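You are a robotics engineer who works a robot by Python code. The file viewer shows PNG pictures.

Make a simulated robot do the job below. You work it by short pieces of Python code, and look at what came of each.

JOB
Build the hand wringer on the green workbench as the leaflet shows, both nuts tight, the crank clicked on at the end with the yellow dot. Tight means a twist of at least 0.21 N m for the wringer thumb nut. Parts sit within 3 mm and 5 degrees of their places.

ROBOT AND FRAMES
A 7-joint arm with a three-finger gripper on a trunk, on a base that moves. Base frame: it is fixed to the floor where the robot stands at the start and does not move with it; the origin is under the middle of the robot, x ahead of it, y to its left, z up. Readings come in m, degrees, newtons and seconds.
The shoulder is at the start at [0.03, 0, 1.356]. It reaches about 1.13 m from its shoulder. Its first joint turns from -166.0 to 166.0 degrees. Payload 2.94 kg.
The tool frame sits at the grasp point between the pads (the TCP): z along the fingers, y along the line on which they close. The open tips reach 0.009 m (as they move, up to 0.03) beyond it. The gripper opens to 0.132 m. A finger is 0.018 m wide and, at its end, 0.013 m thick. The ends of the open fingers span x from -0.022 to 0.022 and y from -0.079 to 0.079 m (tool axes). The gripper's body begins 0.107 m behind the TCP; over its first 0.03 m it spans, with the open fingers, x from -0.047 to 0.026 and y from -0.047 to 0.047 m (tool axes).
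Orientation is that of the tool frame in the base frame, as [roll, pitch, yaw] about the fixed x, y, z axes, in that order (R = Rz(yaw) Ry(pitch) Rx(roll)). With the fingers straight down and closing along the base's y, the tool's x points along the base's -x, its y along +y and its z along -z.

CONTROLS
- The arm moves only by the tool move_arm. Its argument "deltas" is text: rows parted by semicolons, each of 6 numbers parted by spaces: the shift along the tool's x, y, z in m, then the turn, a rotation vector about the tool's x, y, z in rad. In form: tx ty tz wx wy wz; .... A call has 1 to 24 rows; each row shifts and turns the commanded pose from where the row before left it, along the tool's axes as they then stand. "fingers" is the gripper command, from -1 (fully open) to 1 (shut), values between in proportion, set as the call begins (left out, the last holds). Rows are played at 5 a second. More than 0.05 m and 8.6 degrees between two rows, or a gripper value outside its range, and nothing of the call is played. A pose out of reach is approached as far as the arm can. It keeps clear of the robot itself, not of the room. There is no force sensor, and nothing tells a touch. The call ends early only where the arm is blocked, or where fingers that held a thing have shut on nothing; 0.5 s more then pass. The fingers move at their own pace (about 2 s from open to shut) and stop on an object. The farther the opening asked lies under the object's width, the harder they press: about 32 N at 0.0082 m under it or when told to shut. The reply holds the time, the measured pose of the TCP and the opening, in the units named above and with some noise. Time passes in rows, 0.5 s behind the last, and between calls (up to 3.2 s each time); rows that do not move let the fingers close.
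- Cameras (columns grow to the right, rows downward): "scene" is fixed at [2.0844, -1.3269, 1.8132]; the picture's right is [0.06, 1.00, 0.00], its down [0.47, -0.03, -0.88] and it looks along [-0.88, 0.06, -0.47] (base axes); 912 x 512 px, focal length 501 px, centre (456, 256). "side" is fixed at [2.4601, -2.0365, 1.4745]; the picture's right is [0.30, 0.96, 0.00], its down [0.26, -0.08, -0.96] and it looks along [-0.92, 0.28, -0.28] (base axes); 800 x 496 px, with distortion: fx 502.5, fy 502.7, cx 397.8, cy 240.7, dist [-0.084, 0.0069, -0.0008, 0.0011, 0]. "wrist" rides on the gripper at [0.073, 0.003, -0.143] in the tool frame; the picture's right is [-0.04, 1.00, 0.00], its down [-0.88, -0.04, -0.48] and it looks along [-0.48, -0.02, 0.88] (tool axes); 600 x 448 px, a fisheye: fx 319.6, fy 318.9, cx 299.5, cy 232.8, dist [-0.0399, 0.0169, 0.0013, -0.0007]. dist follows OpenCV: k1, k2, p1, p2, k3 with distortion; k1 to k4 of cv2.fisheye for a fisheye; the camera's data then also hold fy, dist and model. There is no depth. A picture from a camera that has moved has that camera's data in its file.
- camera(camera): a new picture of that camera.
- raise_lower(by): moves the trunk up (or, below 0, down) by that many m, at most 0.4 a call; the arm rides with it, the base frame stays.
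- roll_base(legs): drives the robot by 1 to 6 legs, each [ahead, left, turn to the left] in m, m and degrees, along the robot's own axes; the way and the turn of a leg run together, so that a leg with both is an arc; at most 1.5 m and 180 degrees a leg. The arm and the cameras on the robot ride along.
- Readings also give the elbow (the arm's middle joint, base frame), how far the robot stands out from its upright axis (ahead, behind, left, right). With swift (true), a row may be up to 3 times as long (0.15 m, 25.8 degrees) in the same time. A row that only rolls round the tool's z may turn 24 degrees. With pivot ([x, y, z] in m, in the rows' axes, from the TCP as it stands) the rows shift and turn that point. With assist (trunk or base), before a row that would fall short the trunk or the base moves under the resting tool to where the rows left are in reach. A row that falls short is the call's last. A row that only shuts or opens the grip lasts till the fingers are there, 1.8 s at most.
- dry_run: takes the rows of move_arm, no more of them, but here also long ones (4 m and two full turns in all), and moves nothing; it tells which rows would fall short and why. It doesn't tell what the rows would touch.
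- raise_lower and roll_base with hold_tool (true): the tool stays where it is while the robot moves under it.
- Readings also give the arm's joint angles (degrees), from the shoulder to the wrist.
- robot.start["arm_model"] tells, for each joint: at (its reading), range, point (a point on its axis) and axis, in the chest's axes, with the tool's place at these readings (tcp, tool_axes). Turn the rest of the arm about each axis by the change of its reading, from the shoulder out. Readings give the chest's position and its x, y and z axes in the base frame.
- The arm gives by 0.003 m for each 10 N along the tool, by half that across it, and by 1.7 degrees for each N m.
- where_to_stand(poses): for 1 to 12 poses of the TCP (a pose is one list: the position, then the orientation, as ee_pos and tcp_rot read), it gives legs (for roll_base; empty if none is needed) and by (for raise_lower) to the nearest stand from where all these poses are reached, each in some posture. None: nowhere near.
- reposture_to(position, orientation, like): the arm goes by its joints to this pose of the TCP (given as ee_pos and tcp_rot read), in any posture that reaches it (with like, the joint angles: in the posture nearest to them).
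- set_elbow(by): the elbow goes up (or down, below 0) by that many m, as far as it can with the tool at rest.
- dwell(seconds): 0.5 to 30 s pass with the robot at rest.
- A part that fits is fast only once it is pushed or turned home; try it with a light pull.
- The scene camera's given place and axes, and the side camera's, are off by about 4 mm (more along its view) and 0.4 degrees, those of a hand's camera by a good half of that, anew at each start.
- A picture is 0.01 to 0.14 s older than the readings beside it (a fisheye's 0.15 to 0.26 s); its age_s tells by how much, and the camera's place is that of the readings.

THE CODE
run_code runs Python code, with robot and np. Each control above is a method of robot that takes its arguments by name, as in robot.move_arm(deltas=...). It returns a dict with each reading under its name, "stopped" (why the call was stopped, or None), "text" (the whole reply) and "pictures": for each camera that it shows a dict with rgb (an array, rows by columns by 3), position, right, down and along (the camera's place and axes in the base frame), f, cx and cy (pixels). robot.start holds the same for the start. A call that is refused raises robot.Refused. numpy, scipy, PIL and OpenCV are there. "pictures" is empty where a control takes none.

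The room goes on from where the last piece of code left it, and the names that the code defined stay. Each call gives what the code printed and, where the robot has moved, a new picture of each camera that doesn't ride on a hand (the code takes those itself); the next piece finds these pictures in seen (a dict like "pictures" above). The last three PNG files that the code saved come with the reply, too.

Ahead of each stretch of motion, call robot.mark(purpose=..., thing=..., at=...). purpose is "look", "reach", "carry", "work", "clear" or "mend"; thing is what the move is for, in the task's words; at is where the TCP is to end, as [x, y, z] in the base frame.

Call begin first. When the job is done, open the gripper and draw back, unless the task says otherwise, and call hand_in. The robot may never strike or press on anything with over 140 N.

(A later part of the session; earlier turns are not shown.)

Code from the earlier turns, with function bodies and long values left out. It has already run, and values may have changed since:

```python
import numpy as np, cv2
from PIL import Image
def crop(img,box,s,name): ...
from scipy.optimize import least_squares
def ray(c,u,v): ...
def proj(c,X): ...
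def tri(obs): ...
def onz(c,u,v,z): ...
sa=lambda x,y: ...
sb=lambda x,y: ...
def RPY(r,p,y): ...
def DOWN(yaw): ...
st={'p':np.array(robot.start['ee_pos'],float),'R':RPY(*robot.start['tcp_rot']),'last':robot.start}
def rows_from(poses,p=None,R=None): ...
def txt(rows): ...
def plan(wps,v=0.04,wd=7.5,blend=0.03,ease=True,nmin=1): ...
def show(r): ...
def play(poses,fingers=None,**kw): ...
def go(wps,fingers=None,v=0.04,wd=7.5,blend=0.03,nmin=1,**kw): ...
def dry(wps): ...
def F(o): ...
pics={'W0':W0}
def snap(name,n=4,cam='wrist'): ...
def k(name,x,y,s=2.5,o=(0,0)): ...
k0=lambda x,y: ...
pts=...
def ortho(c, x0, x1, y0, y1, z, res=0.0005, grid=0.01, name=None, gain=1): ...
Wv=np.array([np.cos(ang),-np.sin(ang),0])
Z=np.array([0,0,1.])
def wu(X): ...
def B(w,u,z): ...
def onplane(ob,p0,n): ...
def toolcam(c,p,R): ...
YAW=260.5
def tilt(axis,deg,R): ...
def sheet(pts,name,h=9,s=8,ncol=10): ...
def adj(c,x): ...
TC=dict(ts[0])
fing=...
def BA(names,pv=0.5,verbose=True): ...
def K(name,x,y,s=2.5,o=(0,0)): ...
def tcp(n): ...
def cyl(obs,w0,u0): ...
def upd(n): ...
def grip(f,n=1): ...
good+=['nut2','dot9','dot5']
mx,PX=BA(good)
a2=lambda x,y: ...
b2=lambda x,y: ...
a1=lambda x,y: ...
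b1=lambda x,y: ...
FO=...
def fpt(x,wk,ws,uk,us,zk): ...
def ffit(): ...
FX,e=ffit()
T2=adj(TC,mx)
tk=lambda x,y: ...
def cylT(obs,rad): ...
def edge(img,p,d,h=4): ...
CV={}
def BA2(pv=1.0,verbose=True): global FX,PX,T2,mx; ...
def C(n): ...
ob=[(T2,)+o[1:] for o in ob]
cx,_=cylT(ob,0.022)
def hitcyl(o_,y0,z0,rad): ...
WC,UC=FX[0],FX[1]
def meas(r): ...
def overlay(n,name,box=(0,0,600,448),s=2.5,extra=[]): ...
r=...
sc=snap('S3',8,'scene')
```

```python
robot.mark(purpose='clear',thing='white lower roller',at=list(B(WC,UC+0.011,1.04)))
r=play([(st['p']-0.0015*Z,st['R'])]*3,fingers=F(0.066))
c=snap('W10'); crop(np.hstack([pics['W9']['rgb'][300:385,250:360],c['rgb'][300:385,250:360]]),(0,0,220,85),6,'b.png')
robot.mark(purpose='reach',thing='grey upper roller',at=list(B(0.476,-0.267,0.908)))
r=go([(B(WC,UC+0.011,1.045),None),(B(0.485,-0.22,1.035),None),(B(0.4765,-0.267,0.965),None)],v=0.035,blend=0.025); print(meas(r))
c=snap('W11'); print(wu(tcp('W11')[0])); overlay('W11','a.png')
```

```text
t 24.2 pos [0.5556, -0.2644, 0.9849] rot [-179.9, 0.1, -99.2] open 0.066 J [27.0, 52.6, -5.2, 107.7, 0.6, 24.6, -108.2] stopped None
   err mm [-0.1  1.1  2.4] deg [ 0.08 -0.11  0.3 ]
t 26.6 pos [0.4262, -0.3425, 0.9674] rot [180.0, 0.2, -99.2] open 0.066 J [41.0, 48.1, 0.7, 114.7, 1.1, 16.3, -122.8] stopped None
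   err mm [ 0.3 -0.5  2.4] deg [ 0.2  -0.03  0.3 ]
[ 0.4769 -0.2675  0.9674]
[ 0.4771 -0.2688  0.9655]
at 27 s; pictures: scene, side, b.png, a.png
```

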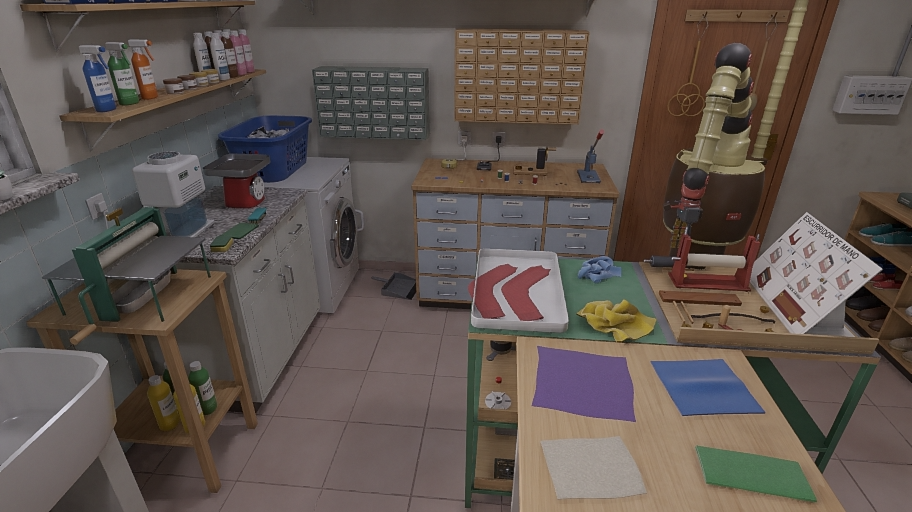

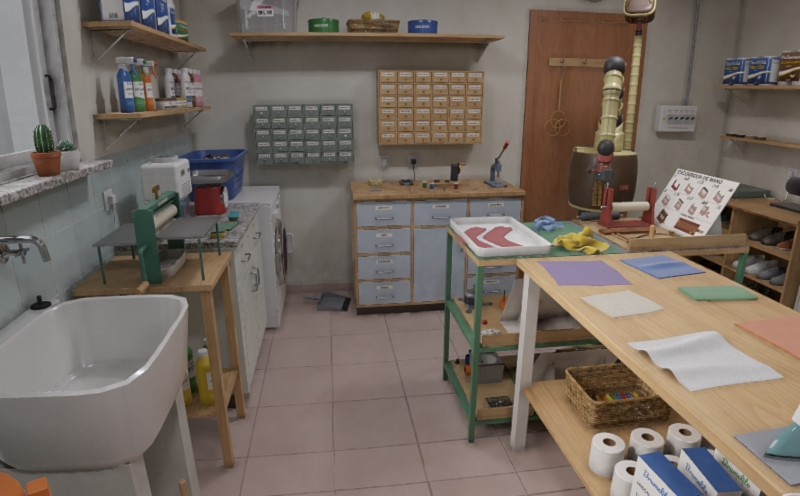

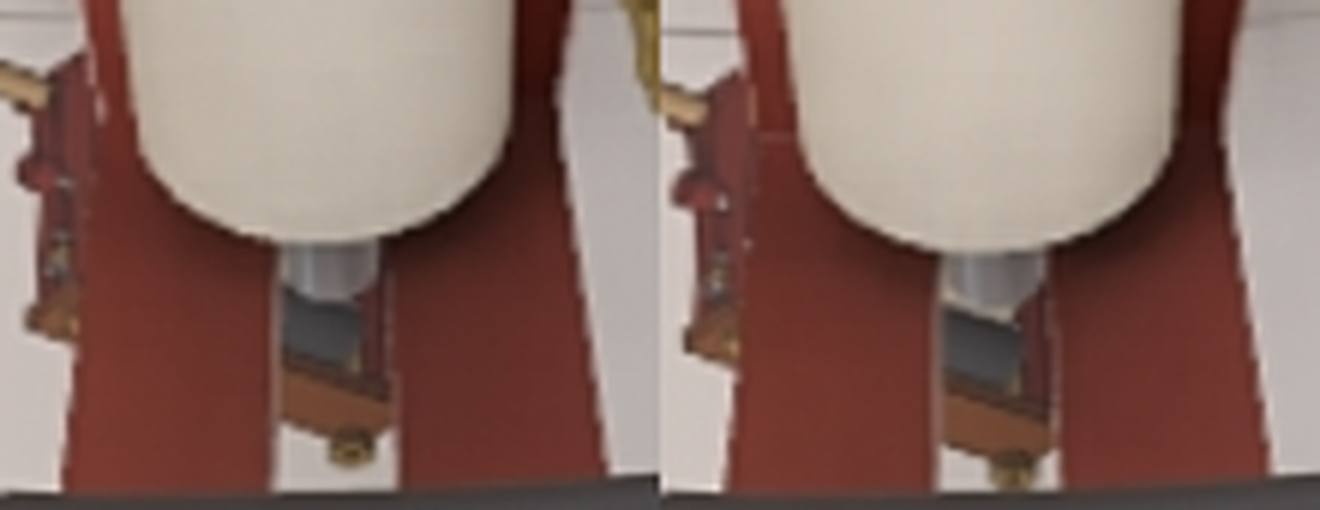

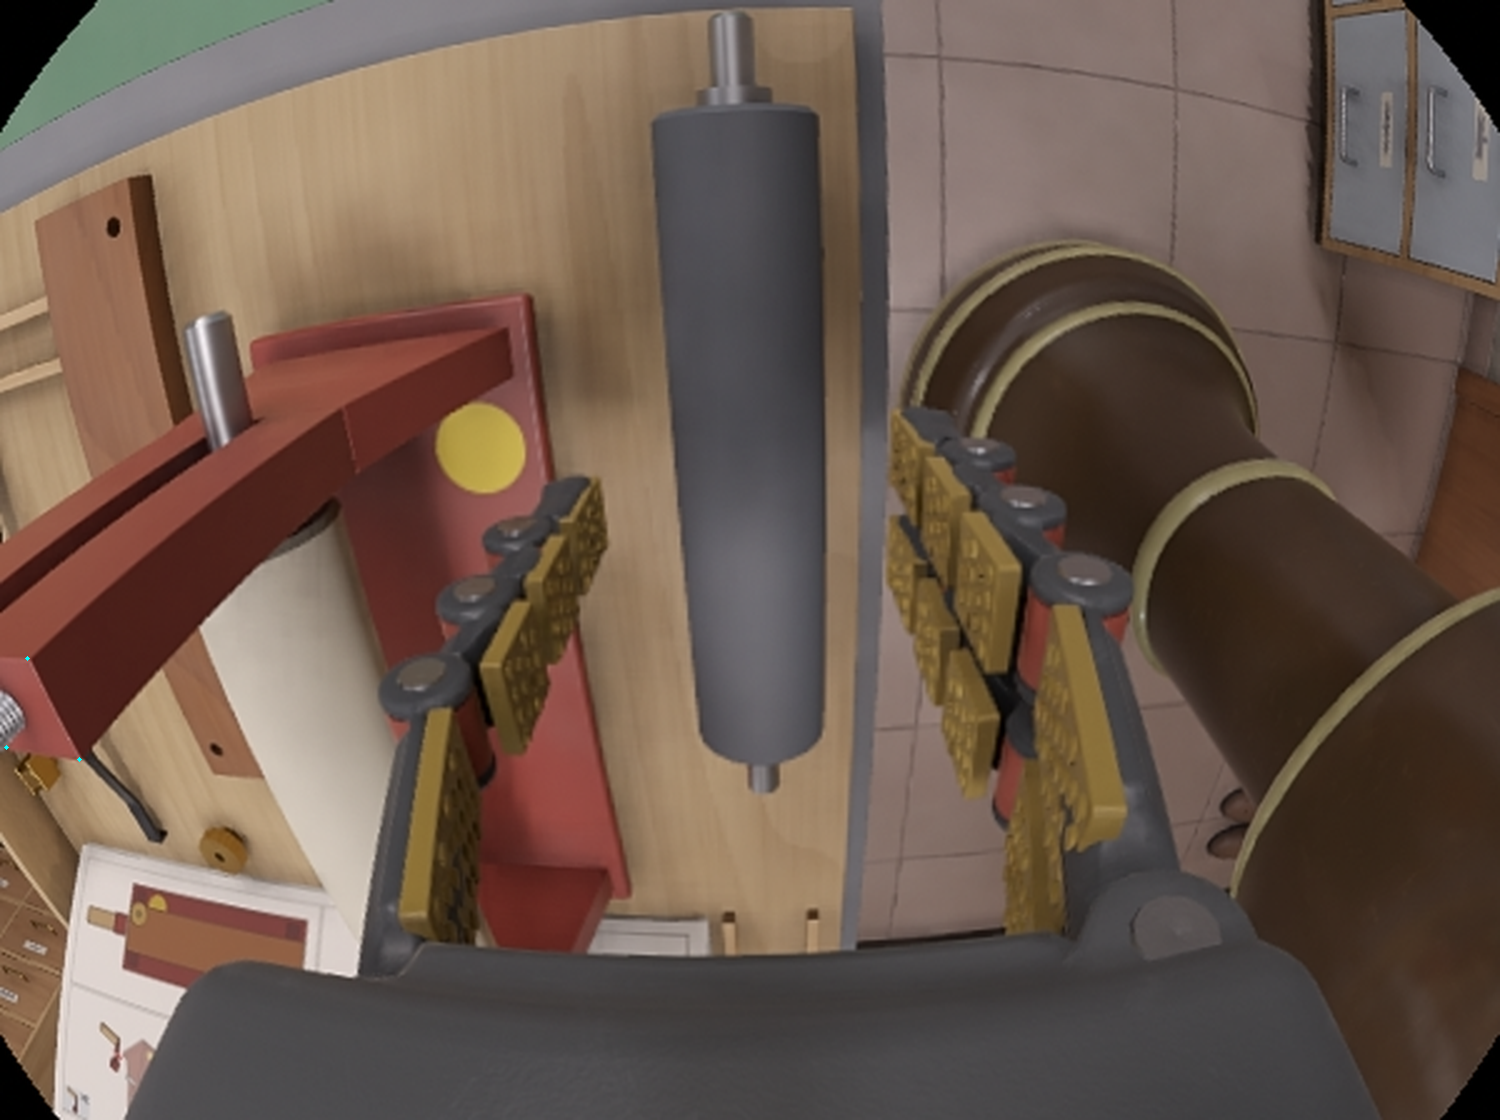

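```python
def blob(n,x,y,dark=True,h=4,s=2.5):
    im=pics[n]['rgb'].astype(float); u,v=x/s-.5,y/s-.5
    g=-im.sum(2) if dark else im[...,0]+im[...,1]-2*im[...,2]
    for it in range(2):
        i,j=int(round(v)),int(round(u)); pa=g[i-h:i+h+1,j-h:j+h+1]; bg=np.median(np.r_[pa[0],pa[-1],pa[:,0],pa[:,-1]])
        wt=np.clip((pa-bg)/(pa.max()-bg)-0.25,0,0.5); Y,X=np.mgrid[i-h:i+h+1,j-h:j+h+1]; u,v=(wt*X).sum()/wt.sum(),(wt*Y).sum()/wt.sum()
    return (pics[n],u,v)
pts['barholeL'].append(blob('W11',113,227,h=5)); pts['barholeR']+=[blob('W11',216,750),blob('W9',382,521,h=5),blob('W8',465,441,h=5)]
pts['nut1']+=[k('W11',218,857),blob('W9',346,691),blob('W8',421,586)]; pts['nut2'].append(k('W8',134,98))
pts['dot'].append(k('W11',480.5,448)); pts['leafBR']+=[k('W11',83,843),k('W9',145,715),k('W8',227,626)]
pts['hub']+=[k('W9',23,434),k('W8',146,378)]; pts['cranktop'].append(k('W8',142,321))
pts['nutpic2']=[k('W1',742,882),k('W7',326,635),k('W8',297,680),k('W9',217,789),k('W11',139,914)]; good.append('nutpic2')
FO+=[(k('W11',28,657),'a',-1,'o',-1,'t'),(k('W11',78,758),'a',-1,'i',-1,'t'),(k('W11',343,409),'a',-1,'o',-1,'b'),(k('W11',358,472),'a',-1,'i',-1,'b'),(k('W8',673,834),'a',1,'o',1,'t'),(k('W8',855,828),'a',-1,'o',1,'t')]
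BA2()
ob=[(C('W11'),*edge(pics['W11']['rgb'],(x/2.5,y/2.5),(1,0))) for x,y in [(653,150),(820,150),(666,370),(825,370),(684,580),(826,580),(698,710),(824,710)]]+[(C('W9'),*edge(pics['W9']['rgb'],(x/2.5,y/2.5),(1,0),2)) for x,y in [(1032,400),(1156,400)]]+[K('W2',967,45),K('W2',1050,50),K('W2',927,380),K('W2',1007,390),K('W1',712,157),K('W1',775,99),K('W1',970,390),K('W1',1026,345)]
print(cyl(ob,0.476,-0.26))
print('ends',wu(onz(*K('W11',737,105),0.912)),wu(onz(*K('W11',762,765),0.912)))
print('axle tip',wu(onplane(K('W11',207,317),B(FX[0],0,0),Wv)))
crop(pics['W11']['rgb'],(55,110,125,195),12,'a.png')
```

```text
mount [0.21 2.5  0.18] [0.058 0.209 0.026] sd [0.38 1.18 1.96] [0.075 0.099 0.114] fing [ 0.0045 -0.0725  0.0265  0.0002] rms 0.9 max 4.7
{'w': 0.5911, 'u': -0.1813, 'yaw': 0.0003, 'a': 0.0286, 'c': 0.0096, 's': 0.0065, 'p': 0.0176, 'i': 0.1074, 'o': 0.1229, 'top': 1.0565, 'bot': 0.9587, 'stud': 1.0851} [0.5 0.6 2.2 0.1 0.1 0.2 0.2 0.2 0.2 2.2 2.2 2.3]
W0 [ 0.3 -0.4  0.5  0.1 -1.4 -0.6]
W1 [-0.2 -0.9 -0.3 -0.6 -2.5  1.2]
W11 [ 0.4  0.1  0.1 -0.9 -2.2  0. ]
W2 [-0.9  0.6  0.3  0.9  1.1  0.1]
W3 [-0.6  0.6  0.2 -0.5  2.1 -1.7]
W4 [ 0.1 -0.1 -0.1 -1.4  1.8 -0.8]
W6 [ 0.6  0.  -0.7  0.1  0.6 -2.2]
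W7 [ 0.1 -0.4 -0.4  3.6  0.3  4.5]
W8 [-0.9 -0.7  0.8  1.4 -0.1  0.9]
W9 [-0.1  0.6 -0.9 -2.7 -7.9 -1.9]
dot [ 0.5609 -0.2669  0.8818]
barholeR [ 0.7299 -0.1374  0.8823]
barholeL [ 0.6952 -0.3681  0.8836]
studL [ 0.5736 -0.2966  1.085 ]
nut1 [ 0.7709 -0.0596  0.8837]
cranktop [ 0.8674 -0.2324  0.9397]
hub [ 0.9254 -0.1982  0.8852]
baseLL [ 0.5403 -0.312   0.8782]
baseLH [ 0.6435 -0.3119  0.8766]
baseRL [ 0.5404 -0.0505  0.8797]
leafBR [ 0.929  -0.0309  0.8724]
boardc [ 0.4418 -0.3964  0.8675]
prLa [ 0.6199 -0.3041  1.0546]
prLb [ 0.6197 -0.2888  1.0548]
6 [0.6234 0.0606 1.0251]
5 [0.5223 0.0619 1.0254]
1 [0.5213 0.105  1.1021]
nutpic [ 7.355e-01 -9.000e-04  9.212e-01]
dot1 [0.5777 0.0707 1.042 ]
prRb [ 0.5629 -0.074   1.0559]
baseRH [ 0.6432 -0.0507  0.8786]
nut2 [ 0.8982 -0.3533  0.8925]
dot9 [ 0.6291 -0.0173  0.8863]
dot5 [0.5772 0.0268 0.9647]
nutpic2 [ 0.8611 -0.0119  0.9033]
(array([4.763e-01, 8.891e-01, 4.000e-04, 2.180e-02]), array([ 1. , -0.4,  0.8, -0.2,  0.7,  0.1,  0.3,  0.1,  1.9, -1.5, -0.8,
       -0.1, -1.5,  1.5, -0.4,  1.3, -1.9, -0.7]))
ends [ 0.4759 -0.3613  0.912 ] [ 0.4768 -0.1632  0.912 ]
axle tip [ 0.5911 -0.3308  0.9644]
at 27 s; pictures: a.png
```

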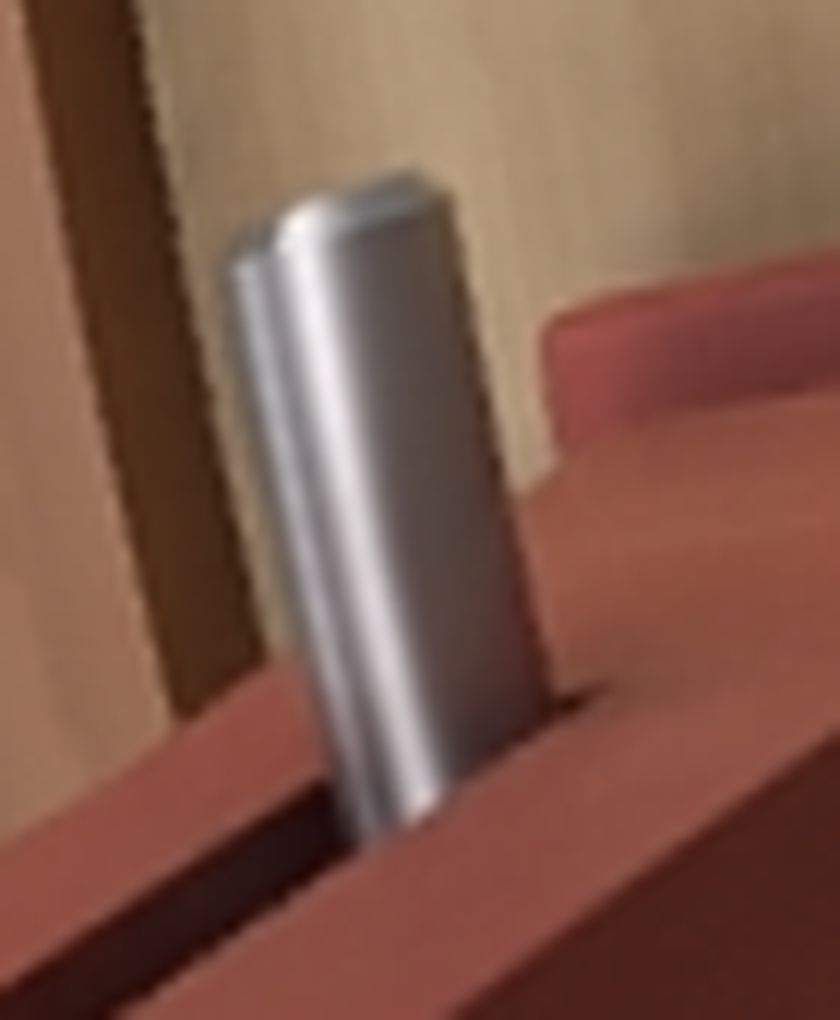

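```python
WC,UC=FX[0],FX[1]
st['off']=B(0.0003,-0.001,0.0012)
r=go([(B(0.4763,-0.266,0.909)-st['off'],None)],v=0.022); print(meas(r))
r=grip(1.0); print(meas(r))
c=snap('W12'); print(wu(tcp('W12')[0]))
if 0.042<r['opening']<0.046:
    robot.mark(purpose='carry',thing='grey upper roller',at=list(B(WC,UC-0.004,1.028)))
    st['off']=B(-0.0003,0.0,0.0015)
    r=go([(B(0.4763,-0.266,0.96),None),(B(0.485,UC-0.004,1.135),None),(B(WC,UC-0.004,1.125)-st['off'],None)],v=0.033,blend=0.04); print(meas(r))
    c=snap('W13'); print(wu(tcp('W13')[0])); overlay('W13','a.png')
```

```text
t 27.9 pos [0.4252, -0.3406, 0.9107] rot [180.0, 0.1, -99.2] open 0.066 J [40.9, 53.7, 3.1, 111.2, 1.2, 11.8, -122.8] stopped None
   err mm [-0.5 -0.7  2.9] deg [ 0.1  -0.02  0.3 ]
[ 0.4756 -0.2658  0.9107]
t 29.3 pos [0.4256, -0.3405, 0.9108] rot [179.9, 0.1, -99.4] open 0.0438 J [40.8, 53.7, 3.2, 111.2, 0.2, 11.7, -121.6] stopped None
   err mm [-0.1 -0.6  3. ] deg [0.12 0.08 0.1 ]
[ 0.476  -0.2656  0.9108]
[ 0.4765 -0.2648  0.9099]
t 32.2 pos [0.5515, -0.2812, 1.1265] rot [-180.0, 0.1, -99.4] open 0.0438 J [28.5, 37.3, -3.1, 107.5, 0.1, 38.0, -109.2] stopped None
   err mm [-1.3 -0.8  3. ] deg [ 0.1  -0.02  0.1 ]
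[ 0.5903 -0.1863  1.1265]
[ 0.5889 -0.1869  1.1262]
at 32 s; pictures: scene, side, a.png
```

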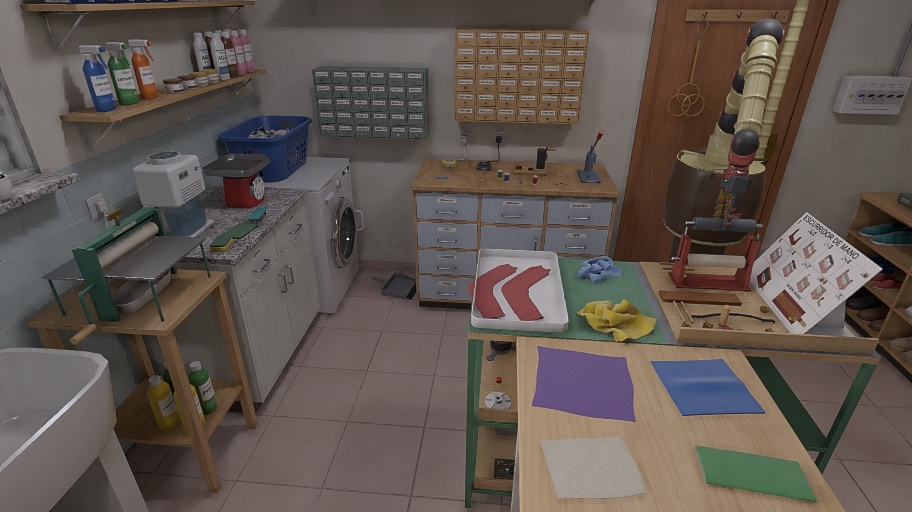

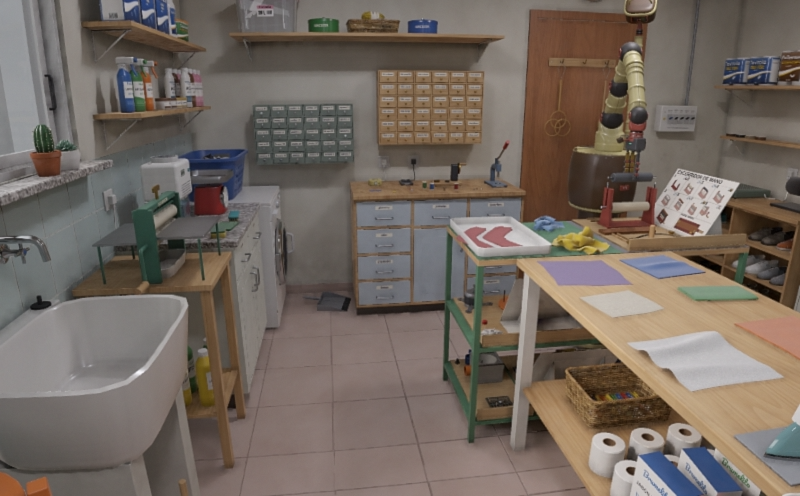

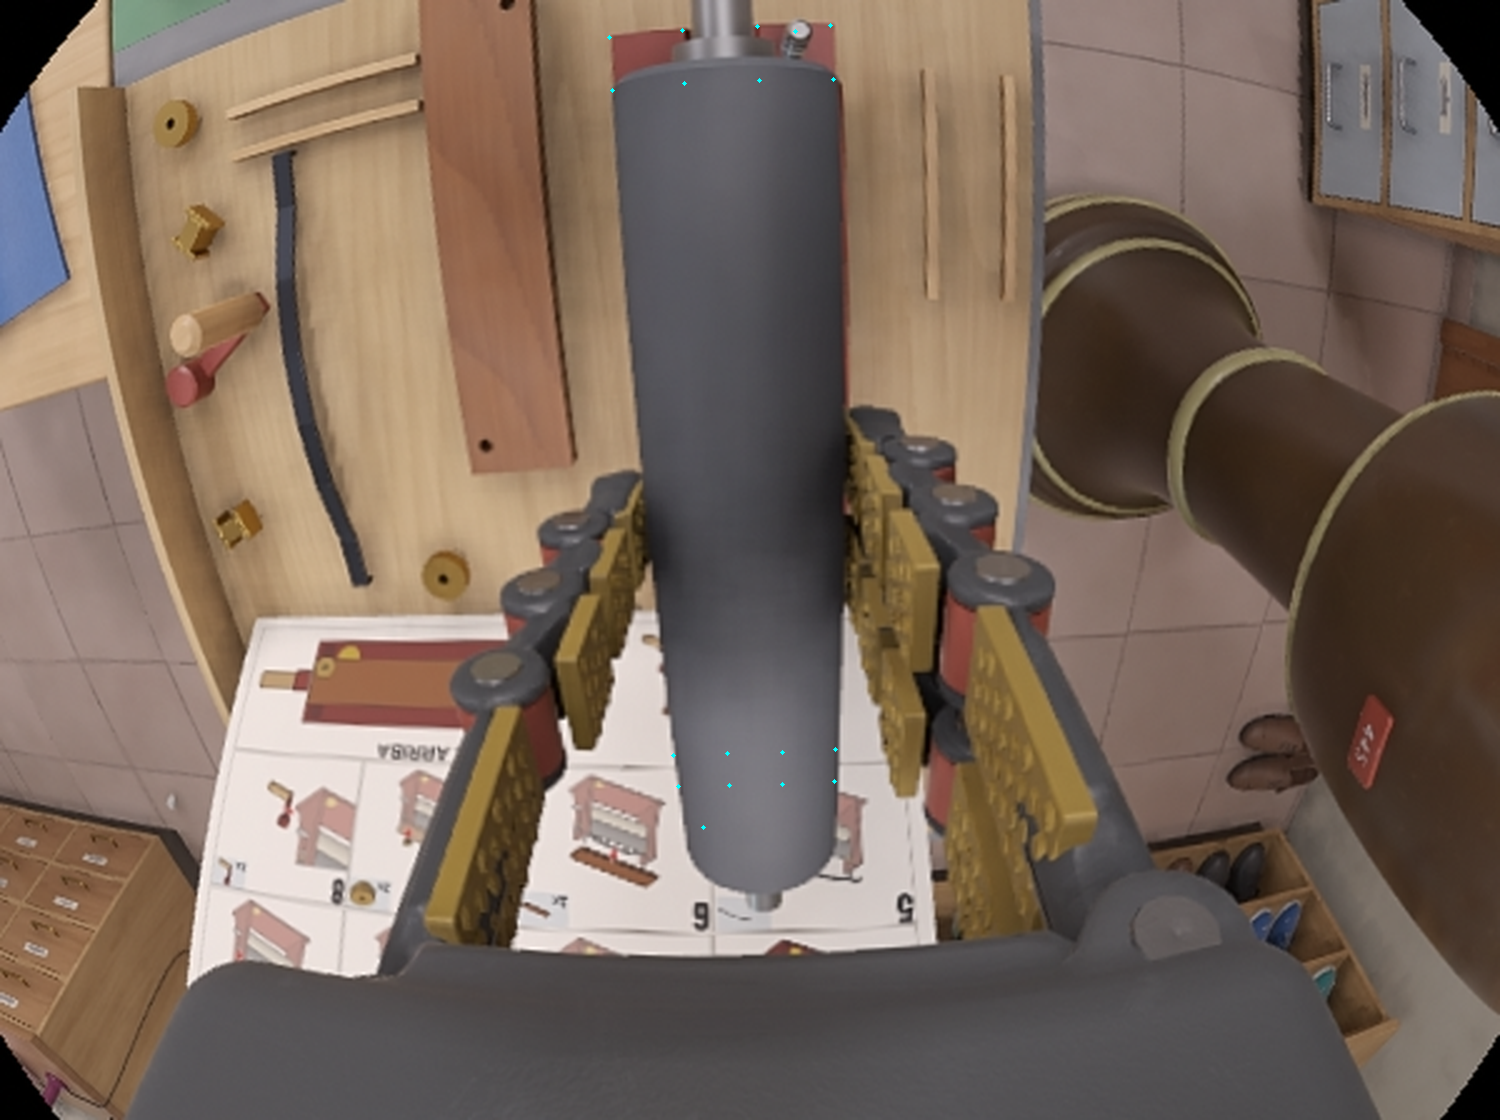

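```python
ob=[(T2,*edge(pics['W13']['rgb'],(x/2.5,y/2.5),(1,0),2.5)) for x,y in [(616,120),(842,120),(620,180),(843,180),(633,350),(846,350),(668,680),(840,680),(684,820),(838,820)]]
cx,e=cylT(ob,0.022); print(cx,e)
e1=hitcyl((T2,727/2.5-.5,58/2.5-.5),0,cx[1],0.0205); e2=hitcyl((T2,763/2.5-.5,894/2.5-.5),0,cx[1],0.022); xo=(e1[0]+e2[0]-0.001)/2; print(e1,e2,xo)
if abs(xo+0.003)<0.003:
    st['off']=B(-0.0005,0.0,0.0018)
    r=go([(B(WC,UC+xo,1.088)-st['off'],None)],v=0.02,) if False else None
    ps=plan([(B(WC,UC+xo,1.088)-st['off'],None)],v=0.016,ease=False)+[(B(WC,UC+xo,z)-st['off'],st['R']) for z in (1.081,1.075,1.069,1.063,1.058)]
    r=play(ps); print(meas(r))
    if abs(meas(r)[2]-1.058)<0.003 and not r['stopped']:
        r=go([(B(WC,UC+xo,0.9644+0.044+cx[1]-0.0005)-st['off'],None)],v=0.012); print(meas(r))
    c=snap('W14'); print(wu(tcp('W14')[0])); overlay('W14','a.png')
    sc=snap('S4',8,'scene'); crop(sc['rgb'],(655,215,785,295),11,'b.png')
```

```text
[-0.0003  0.0172  0.0032 -0.0155] [ 0.2  0.3 -0.  -0.3 -0.2  0.   0.  -0.3  0.   0.2]
[ 0.0956  0.0007 -0.0033] [-0.1012 -0.0002 -0.0048] -0.003299999999999997
t 34.1 pos [0.5529, -0.2798, 1.0581] rot [179.9, 0.0, -99.3] open 0.0438 J [28.3, 42.4, 0.0, 105.7, 0.2, 31.6, -109.1] stopped None
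   err mm [-0.2 -0.1  1.9] deg [0.02 0.1  0.2 ]
[ 0.5915 -0.1847  1.0581]
t 35.1 pos [0.5529, -0.2798, 1.0269] rot [179.8, 0.1, -99.3] open 0.0438 J [28.3, 45.1, 1.3, 104.4, 0.2, 29.0, -109.1] stopped None
   err mm [-0.2 -0.1  3.6] deg [0.13 0.18 0.2 ]
[ 0.5915 -0.1847  1.0269]
[ 0.592  -0.1846  1.0268]
at 35 s; pictures: scene, side, a.png, b.png
```

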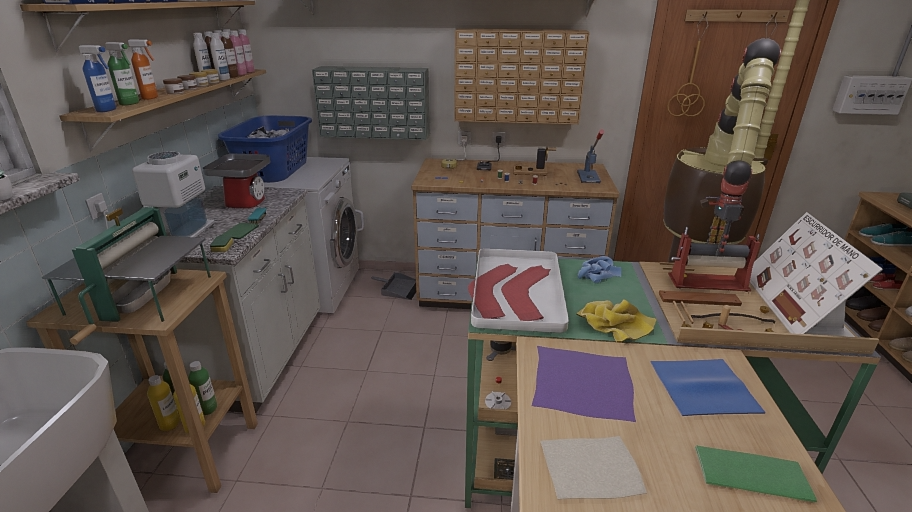

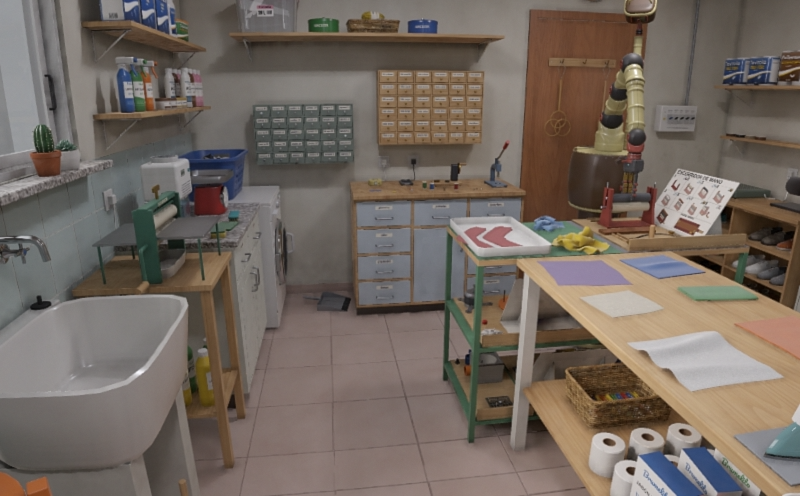

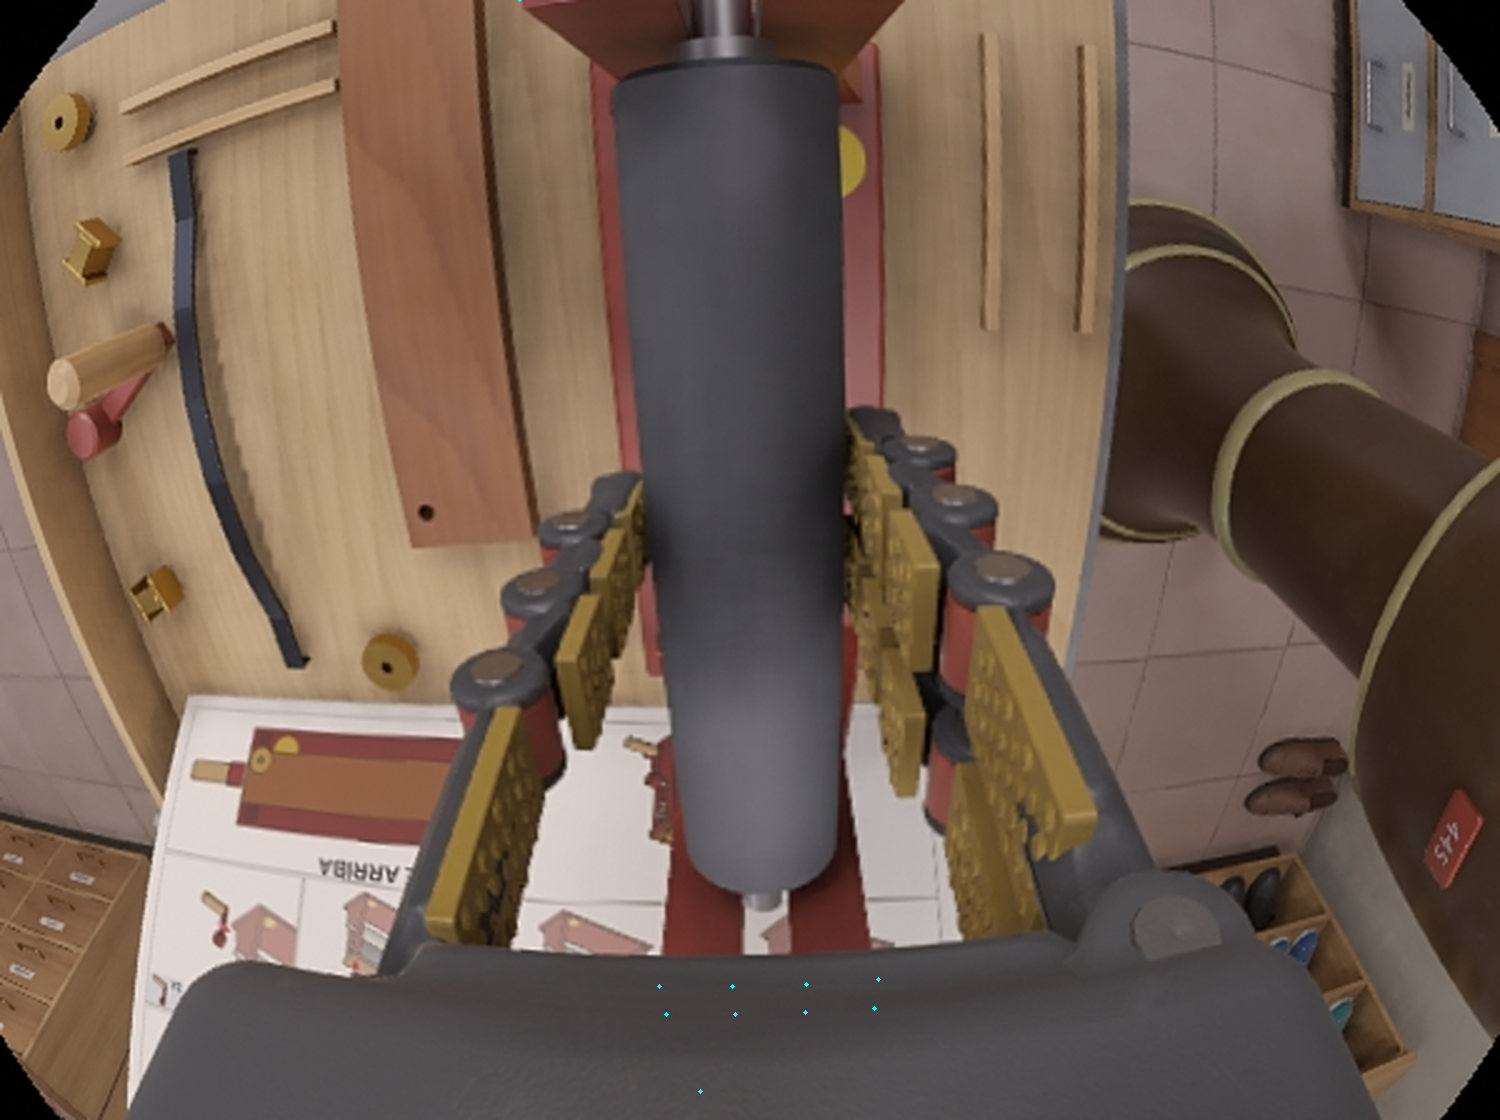

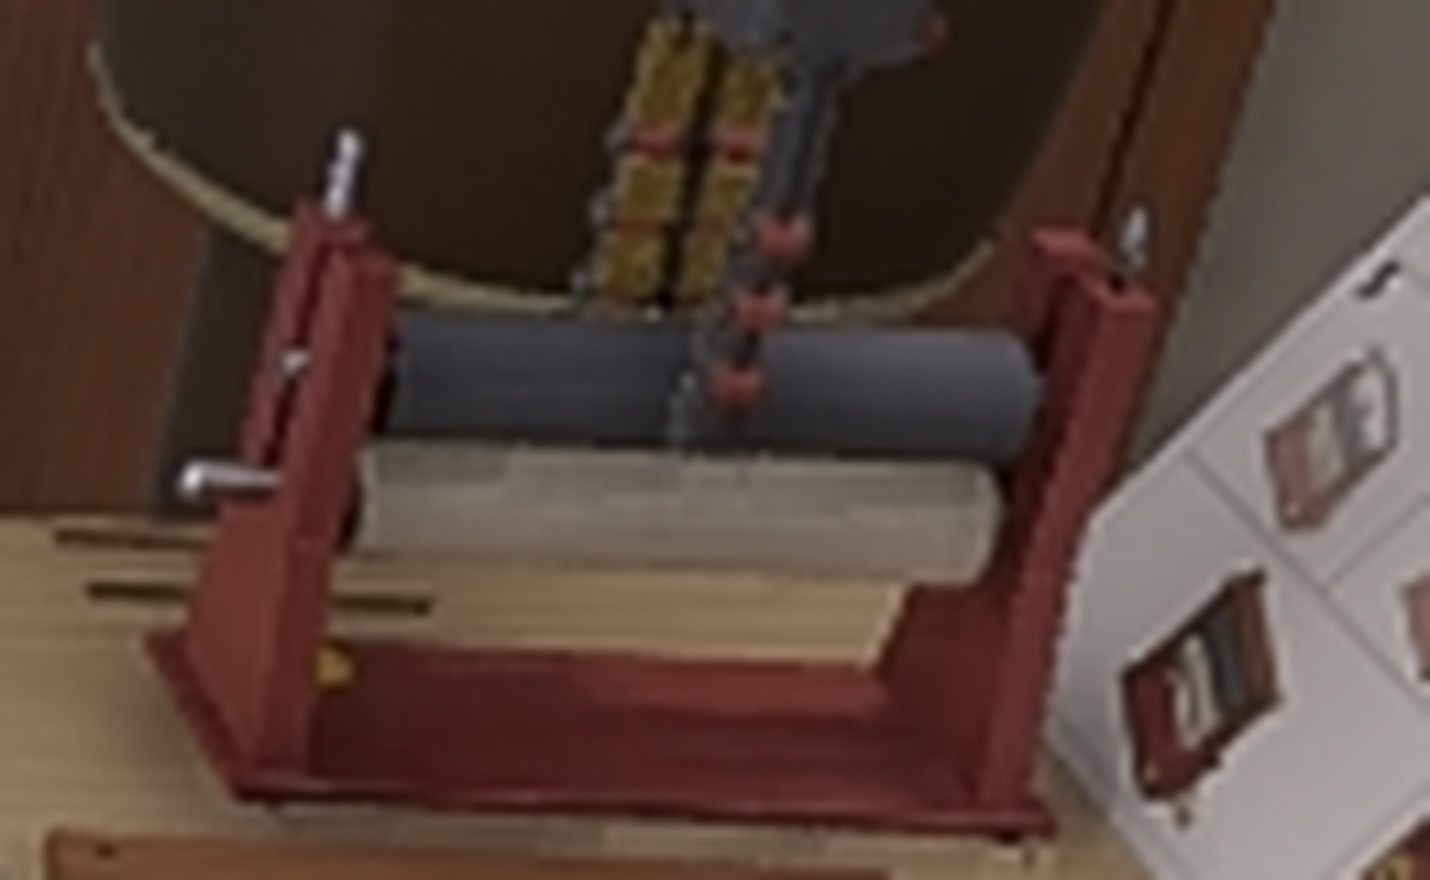

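```python
def look(n,X,half=0.025,px=360,up=Z,gain=1.2):
    c=C(n); d=X-c['position']; d/=np.linalg.norm(d); rr=np.cross(d,up); rr/=np.linalg.norm(rr); dn=np.cross(d,rr)
    t=(np.arange(px)+.5)/px*2*half-half; A,Bb=np.meshgrid(t,t)
    uv=proj(c,(X+A[...,None]*rr+Bb[...,None]*dn).reshape(-1,3)).astype(np.float32)
    im=cv2.remap(c['rgb'],uv[:,0].reshape(px,px),uv[:,1].reshape(px,px),cv2.INTER_LANCZOS4)
    im=np.clip(im*float(gain),0,255).astype(np.uint8); cv2.putText(im,n,(4,14),0,.5,(0,255,255),1)
    vc=dict(position=c['position'],right=rr,down=dn,along=d,f=np.linalg.norm(X-c['position'])*px/(2*half),cx=px/2-.5,cy=px/2-.5,rgb=im)
    return vc
b1_=B(0.8955,-0.2891,0.881); b2_=B(0.9175,-0.1038,0.879)
vs=['W1','W2','W8','W14','W9']
V1={n:look(n,b1_,px=300) for n in vs}; V2={n:look(n,b2_,px=300) for n in vs[:1]+['W11']+vs[2:]}
Image.fromarray(np.vstack([np.hstack([v['rgb'] for v in V1.values()]),np.hstack([v['rgb'] for v in V2.values()])])).save('a.png')
crop(pics['W2']['rgb'][352:385,48:80][::-1,::-1],(0,0,32,33),20,'b.png')
```

```text
at 35 s; pictures: a.png, b.png
```

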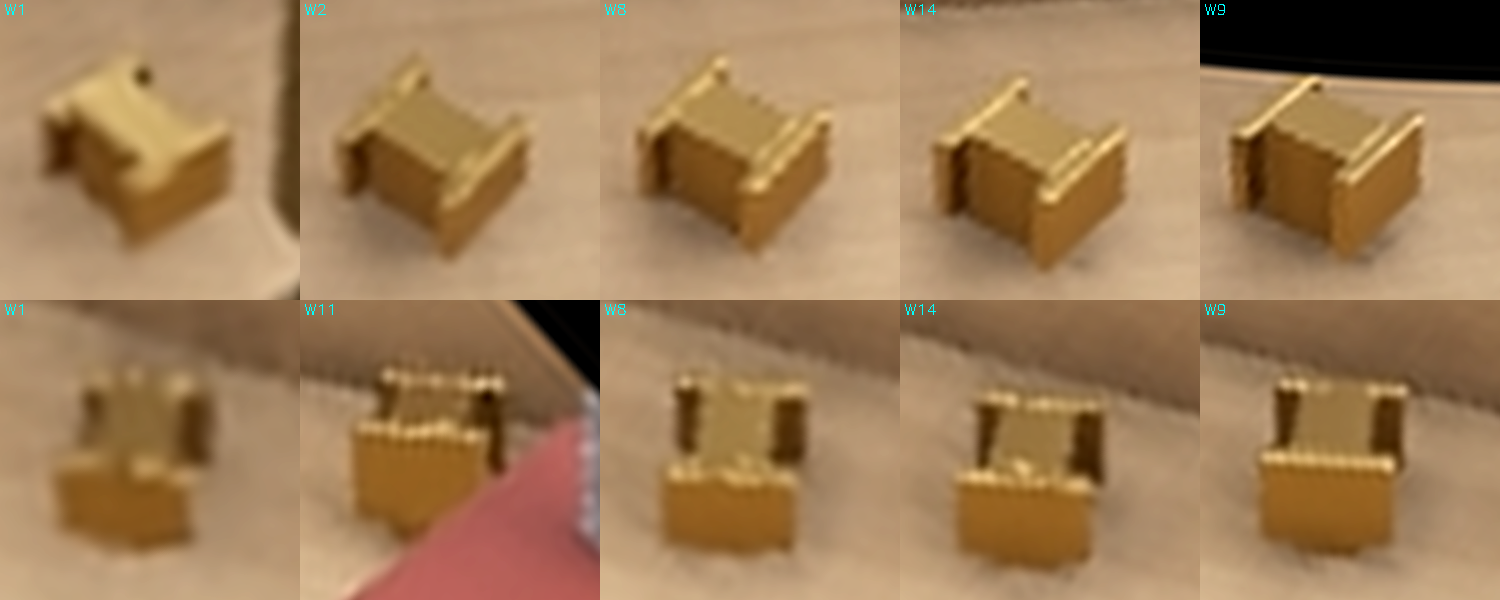

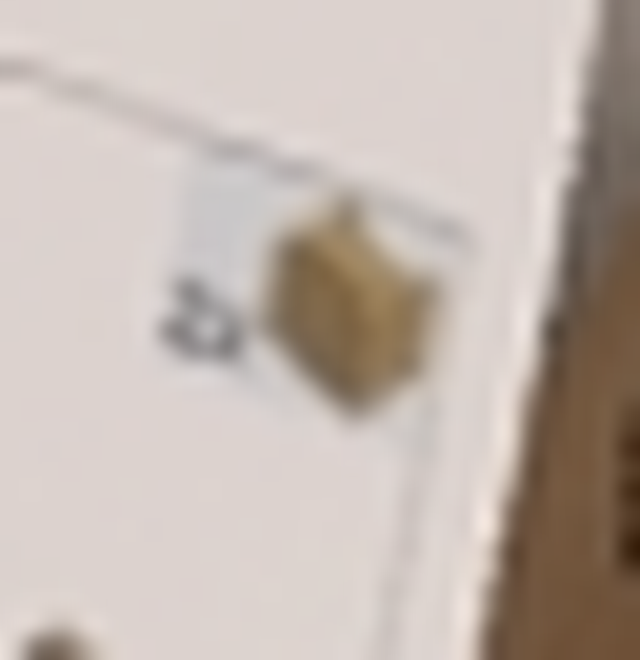

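```python
def vv(V,i,x,y): return (list(V.values())[i],x%300-.5,y%300-.5)
c1=[tri([vv(V1,0,48,108),vv(V1,2,641,136),vv(V1,3,939,143),vv(V1,4,1236,135)]),tri([vv(V1,0,134,58),vv(V1,2,722,62),vv(V1,3,1024,80),vv(V1,4,1318,78)]),
    tri([vv(V1,0,130,182),vv(V1,2,751,190),vv(V1,3,1046,198),vv(V1,4,1345,181)]),tri([vv(V1,0,226,127),vv(V1,2,826,114),vv(V1,3,1123,130),vv(V1,4,1421,118)])]
for X,e in c1: print(wu(X),e)
q=np.array([wu(onz(*vv(V1,2,x,y),0.888)) for x,y in [(641,136),(722,62),(751,190),(826,114)]]); print(q,q.mean(0)); d=(q[0]+q[1]-q[2]-q[3])/2; d2=(q[1]+q[3]-q[0]-q[2])/2; print(d,np.degrees(np.arctan2(d[1],d[0])),d2,np.degrees(np.arctan2(d2[1],d2[0])))
q=np.array([wu(onz(*vv(V2,2,x,y),0.888)) for x,y in [(675,382),(807,390),(665,472),(798,478)]]); print(q,q.mean(0)); d=(q[0]+q[1]-q[2]-q[3])/2; d2=(q[1]+q[3]-q[0]-q[2])/2; print(d,np.degrees(np.arctan2(d[1],d[0])),d2,np.degrees(np.arctan2(d2[1],d2[0])))
print('rail foot',[wu(onz(*K('W13',x,y),0.869)) for x,y in [(127,88),(140,250),(190,480),(230,600)]])
print('rail top',wu(tri([K('W13',79,87),K('W7',94,58),K('W2',147,5),(pics['S0'],635+372/8,220+858/8)])[0]))
print([wu(onplane(K('W13',x,y),B(0.953,0,0),Wv)) for x,y in [(79,87),(108,378),(200,690)]])
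ortho(C('W13'),0.75,0.95,-0.53,-0.16,0.869,0.00025,0.02,'a.png');
```

```text
[ 0.9024 -0.2711  0.8802] [-0.2  7.7 -3.1 -1.4  0.3 -9.7  2.   3.5]
[ 0.911  -0.286   0.8852] [ 6.3  6.7 -4.3  5.5 -2.4 -9.1 -0.4 -2. ]
[ 0.8853 -0.2871  0.8824] [  1.8   6.6  -3.8   2.   -1.4 -10.6   2.5   2.5]
[ 0.899  -0.3019  0.8831] [ 2.2  4.4 -3.8  3.5  0.4 -9.2  0.8  1.8]
[[ 0.8951 -0.271   0.888 ]
 [ 0.9096 -0.2865  0.888 ]
 [ 0.8809 -0.2871  0.888 ]
 [ 0.8954 -0.3018  0.888 ]] [ 0.89525 -0.2866   0.888  ]
[0.0142 0.0157 0.    ] 47.871962486992814 [ 0.0145 -0.0151  0.    ] -46.16124190831409
[[ 0.9191 -0.0896  0.888 ]
 [ 0.9258 -0.1105  0.888 ]
 [ 0.8992 -0.0966  0.888 ]
 [ 0.9062 -0.1169  0.888 ]] [ 0.912575 -0.1034    0.888   ]
[0.01975 0.0067  0.     ] 18.739017580541738 [ 0.00685 -0.0206   0.     ] -71.60678152622744
rail foot [array([ 0.9547, -0.3958,  0.869 ]), array([ 0.9572, -0.2885,  0.869 ]), array([ 0.9553, -0.1327,  0.869 ]), array([ 0.9527, -0.0426,  0.869 ])]
rail top [ 0.9663 -0.4005  0.9011]
[array([ 0.953 , -0.3953,  0.9148]), array([ 0.953 , -0.2188,  0.9238]), array([ 0.953 , -0.0108,  0.9321])]
at 35 s; pictures: a.png
```

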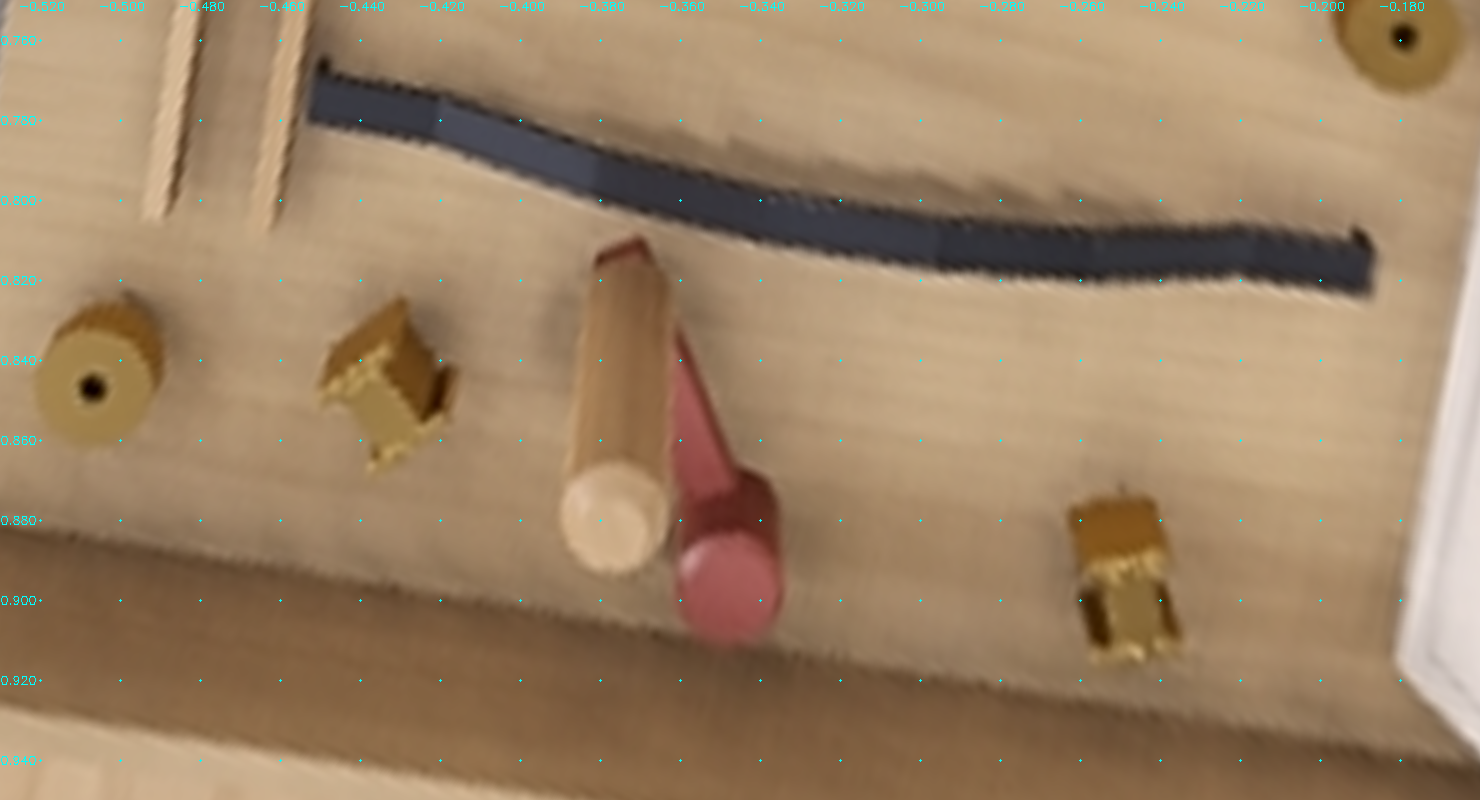

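```python
d=dry([(B(WC,UC,1.09),None),(B(0.74,-0.22,1.08),DOWN(200)),(B(0.895,-0.287,0.96),DOWN(126.5)),(B(0.895,-0.287,0.90),None)])
robot.mark(purpose='clear',thing='grey upper roller',at=list(B(WC,UC,1.09)))
p0=st['p'].copy()
r=play([(p0,st['R'])]*3+[(p0+Z*h,st['R']) for h in (0.004,0.02,0.045)],fingers=F(0.06))
robot.mark(purpose='reach',thing='first brass bearing block',at=list(B(0.895,-0.287,0.905)))
r=go([(B(0.62,-0.19,1.10),DOWN(250)),(B(0.87,-0.285,1.03),DOWN(145)),(B(0.895,-0.287,0.96),DOWN(126.5))],fingers=F(0.038),wd=8.3,blend=0.05); print(meas(r))
c=snap('W15'); print(wu(tcp('W15')[0])); overlay('W15','a.png'); print(r['text'])
```

```text
would fall short: row 3, 4 (row 3: the arm is stretched; short by 0.062 m and 21.0 degrees; no clear posture reaches the last pose from here; it does with the base 0.2 m ahead and 0.0 to the left; with assist the robot looks for a place from which the rows are in reach)
t 37.4 pos [0.5523, -0.2789, 1.0685] rot [-180.0, 0.1, -99.3] open 0.0596 J [28.4, 41.2, 0.5, 105.4, 0.3, 32.6, -109.3] stopped None
   err mm [-0.8  0.8  0.2] deg [ 0.1  -0.02  0.2 ]
t 41.2 pos [0.7977, -0.4145, 1.0379] rot [180.0, 0.4, 153.2] open 0.038 J [28.4, 89.7, -12.8, 26.5, 0.1, 76.0, -1.7] stopped None
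   err mm [-37.7  16.3  77.9] deg [-0.26 -0.31 26.7 ]
[ 0.8552 -0.2772  1.0379]
[ 0.8552 -0.2769  1.0372]
clock: 41.2
ee_pos: [0.7977, -0.4145, 1.0379]
tcp_rot: [180.0, 0.4, 153.2]
opening: 0.038
joint angles: [28.4, 89.7, -12.8, 26.5, 0.1, 76.0, -1.7]
elbow: [0.4254, -0.2142, 1.3687]
out of reach, approached as far as the arm can: row 15 (row 15: the arm is stretched; short by 0.022 m and 8.0 degrees)
joints allow a turn about the tool's z of: [170.0, -170.0]
trunk travel left (down, up): [-0.421, 0.119]
robot x, y, heading: [-0.0004, 0.0026, -0.0]
stands out: [0.852, 0.27, 0.27, 0.47]
chest position: [0.009, -0.0045, 1.3568]
chest axes: [[1.0, 0.0, -0.0068], [0.0, 1.0, 0.0025], [0.0068, -0.0025, 1.0]]
at 41 s; pictures: scene, side, a.png
```

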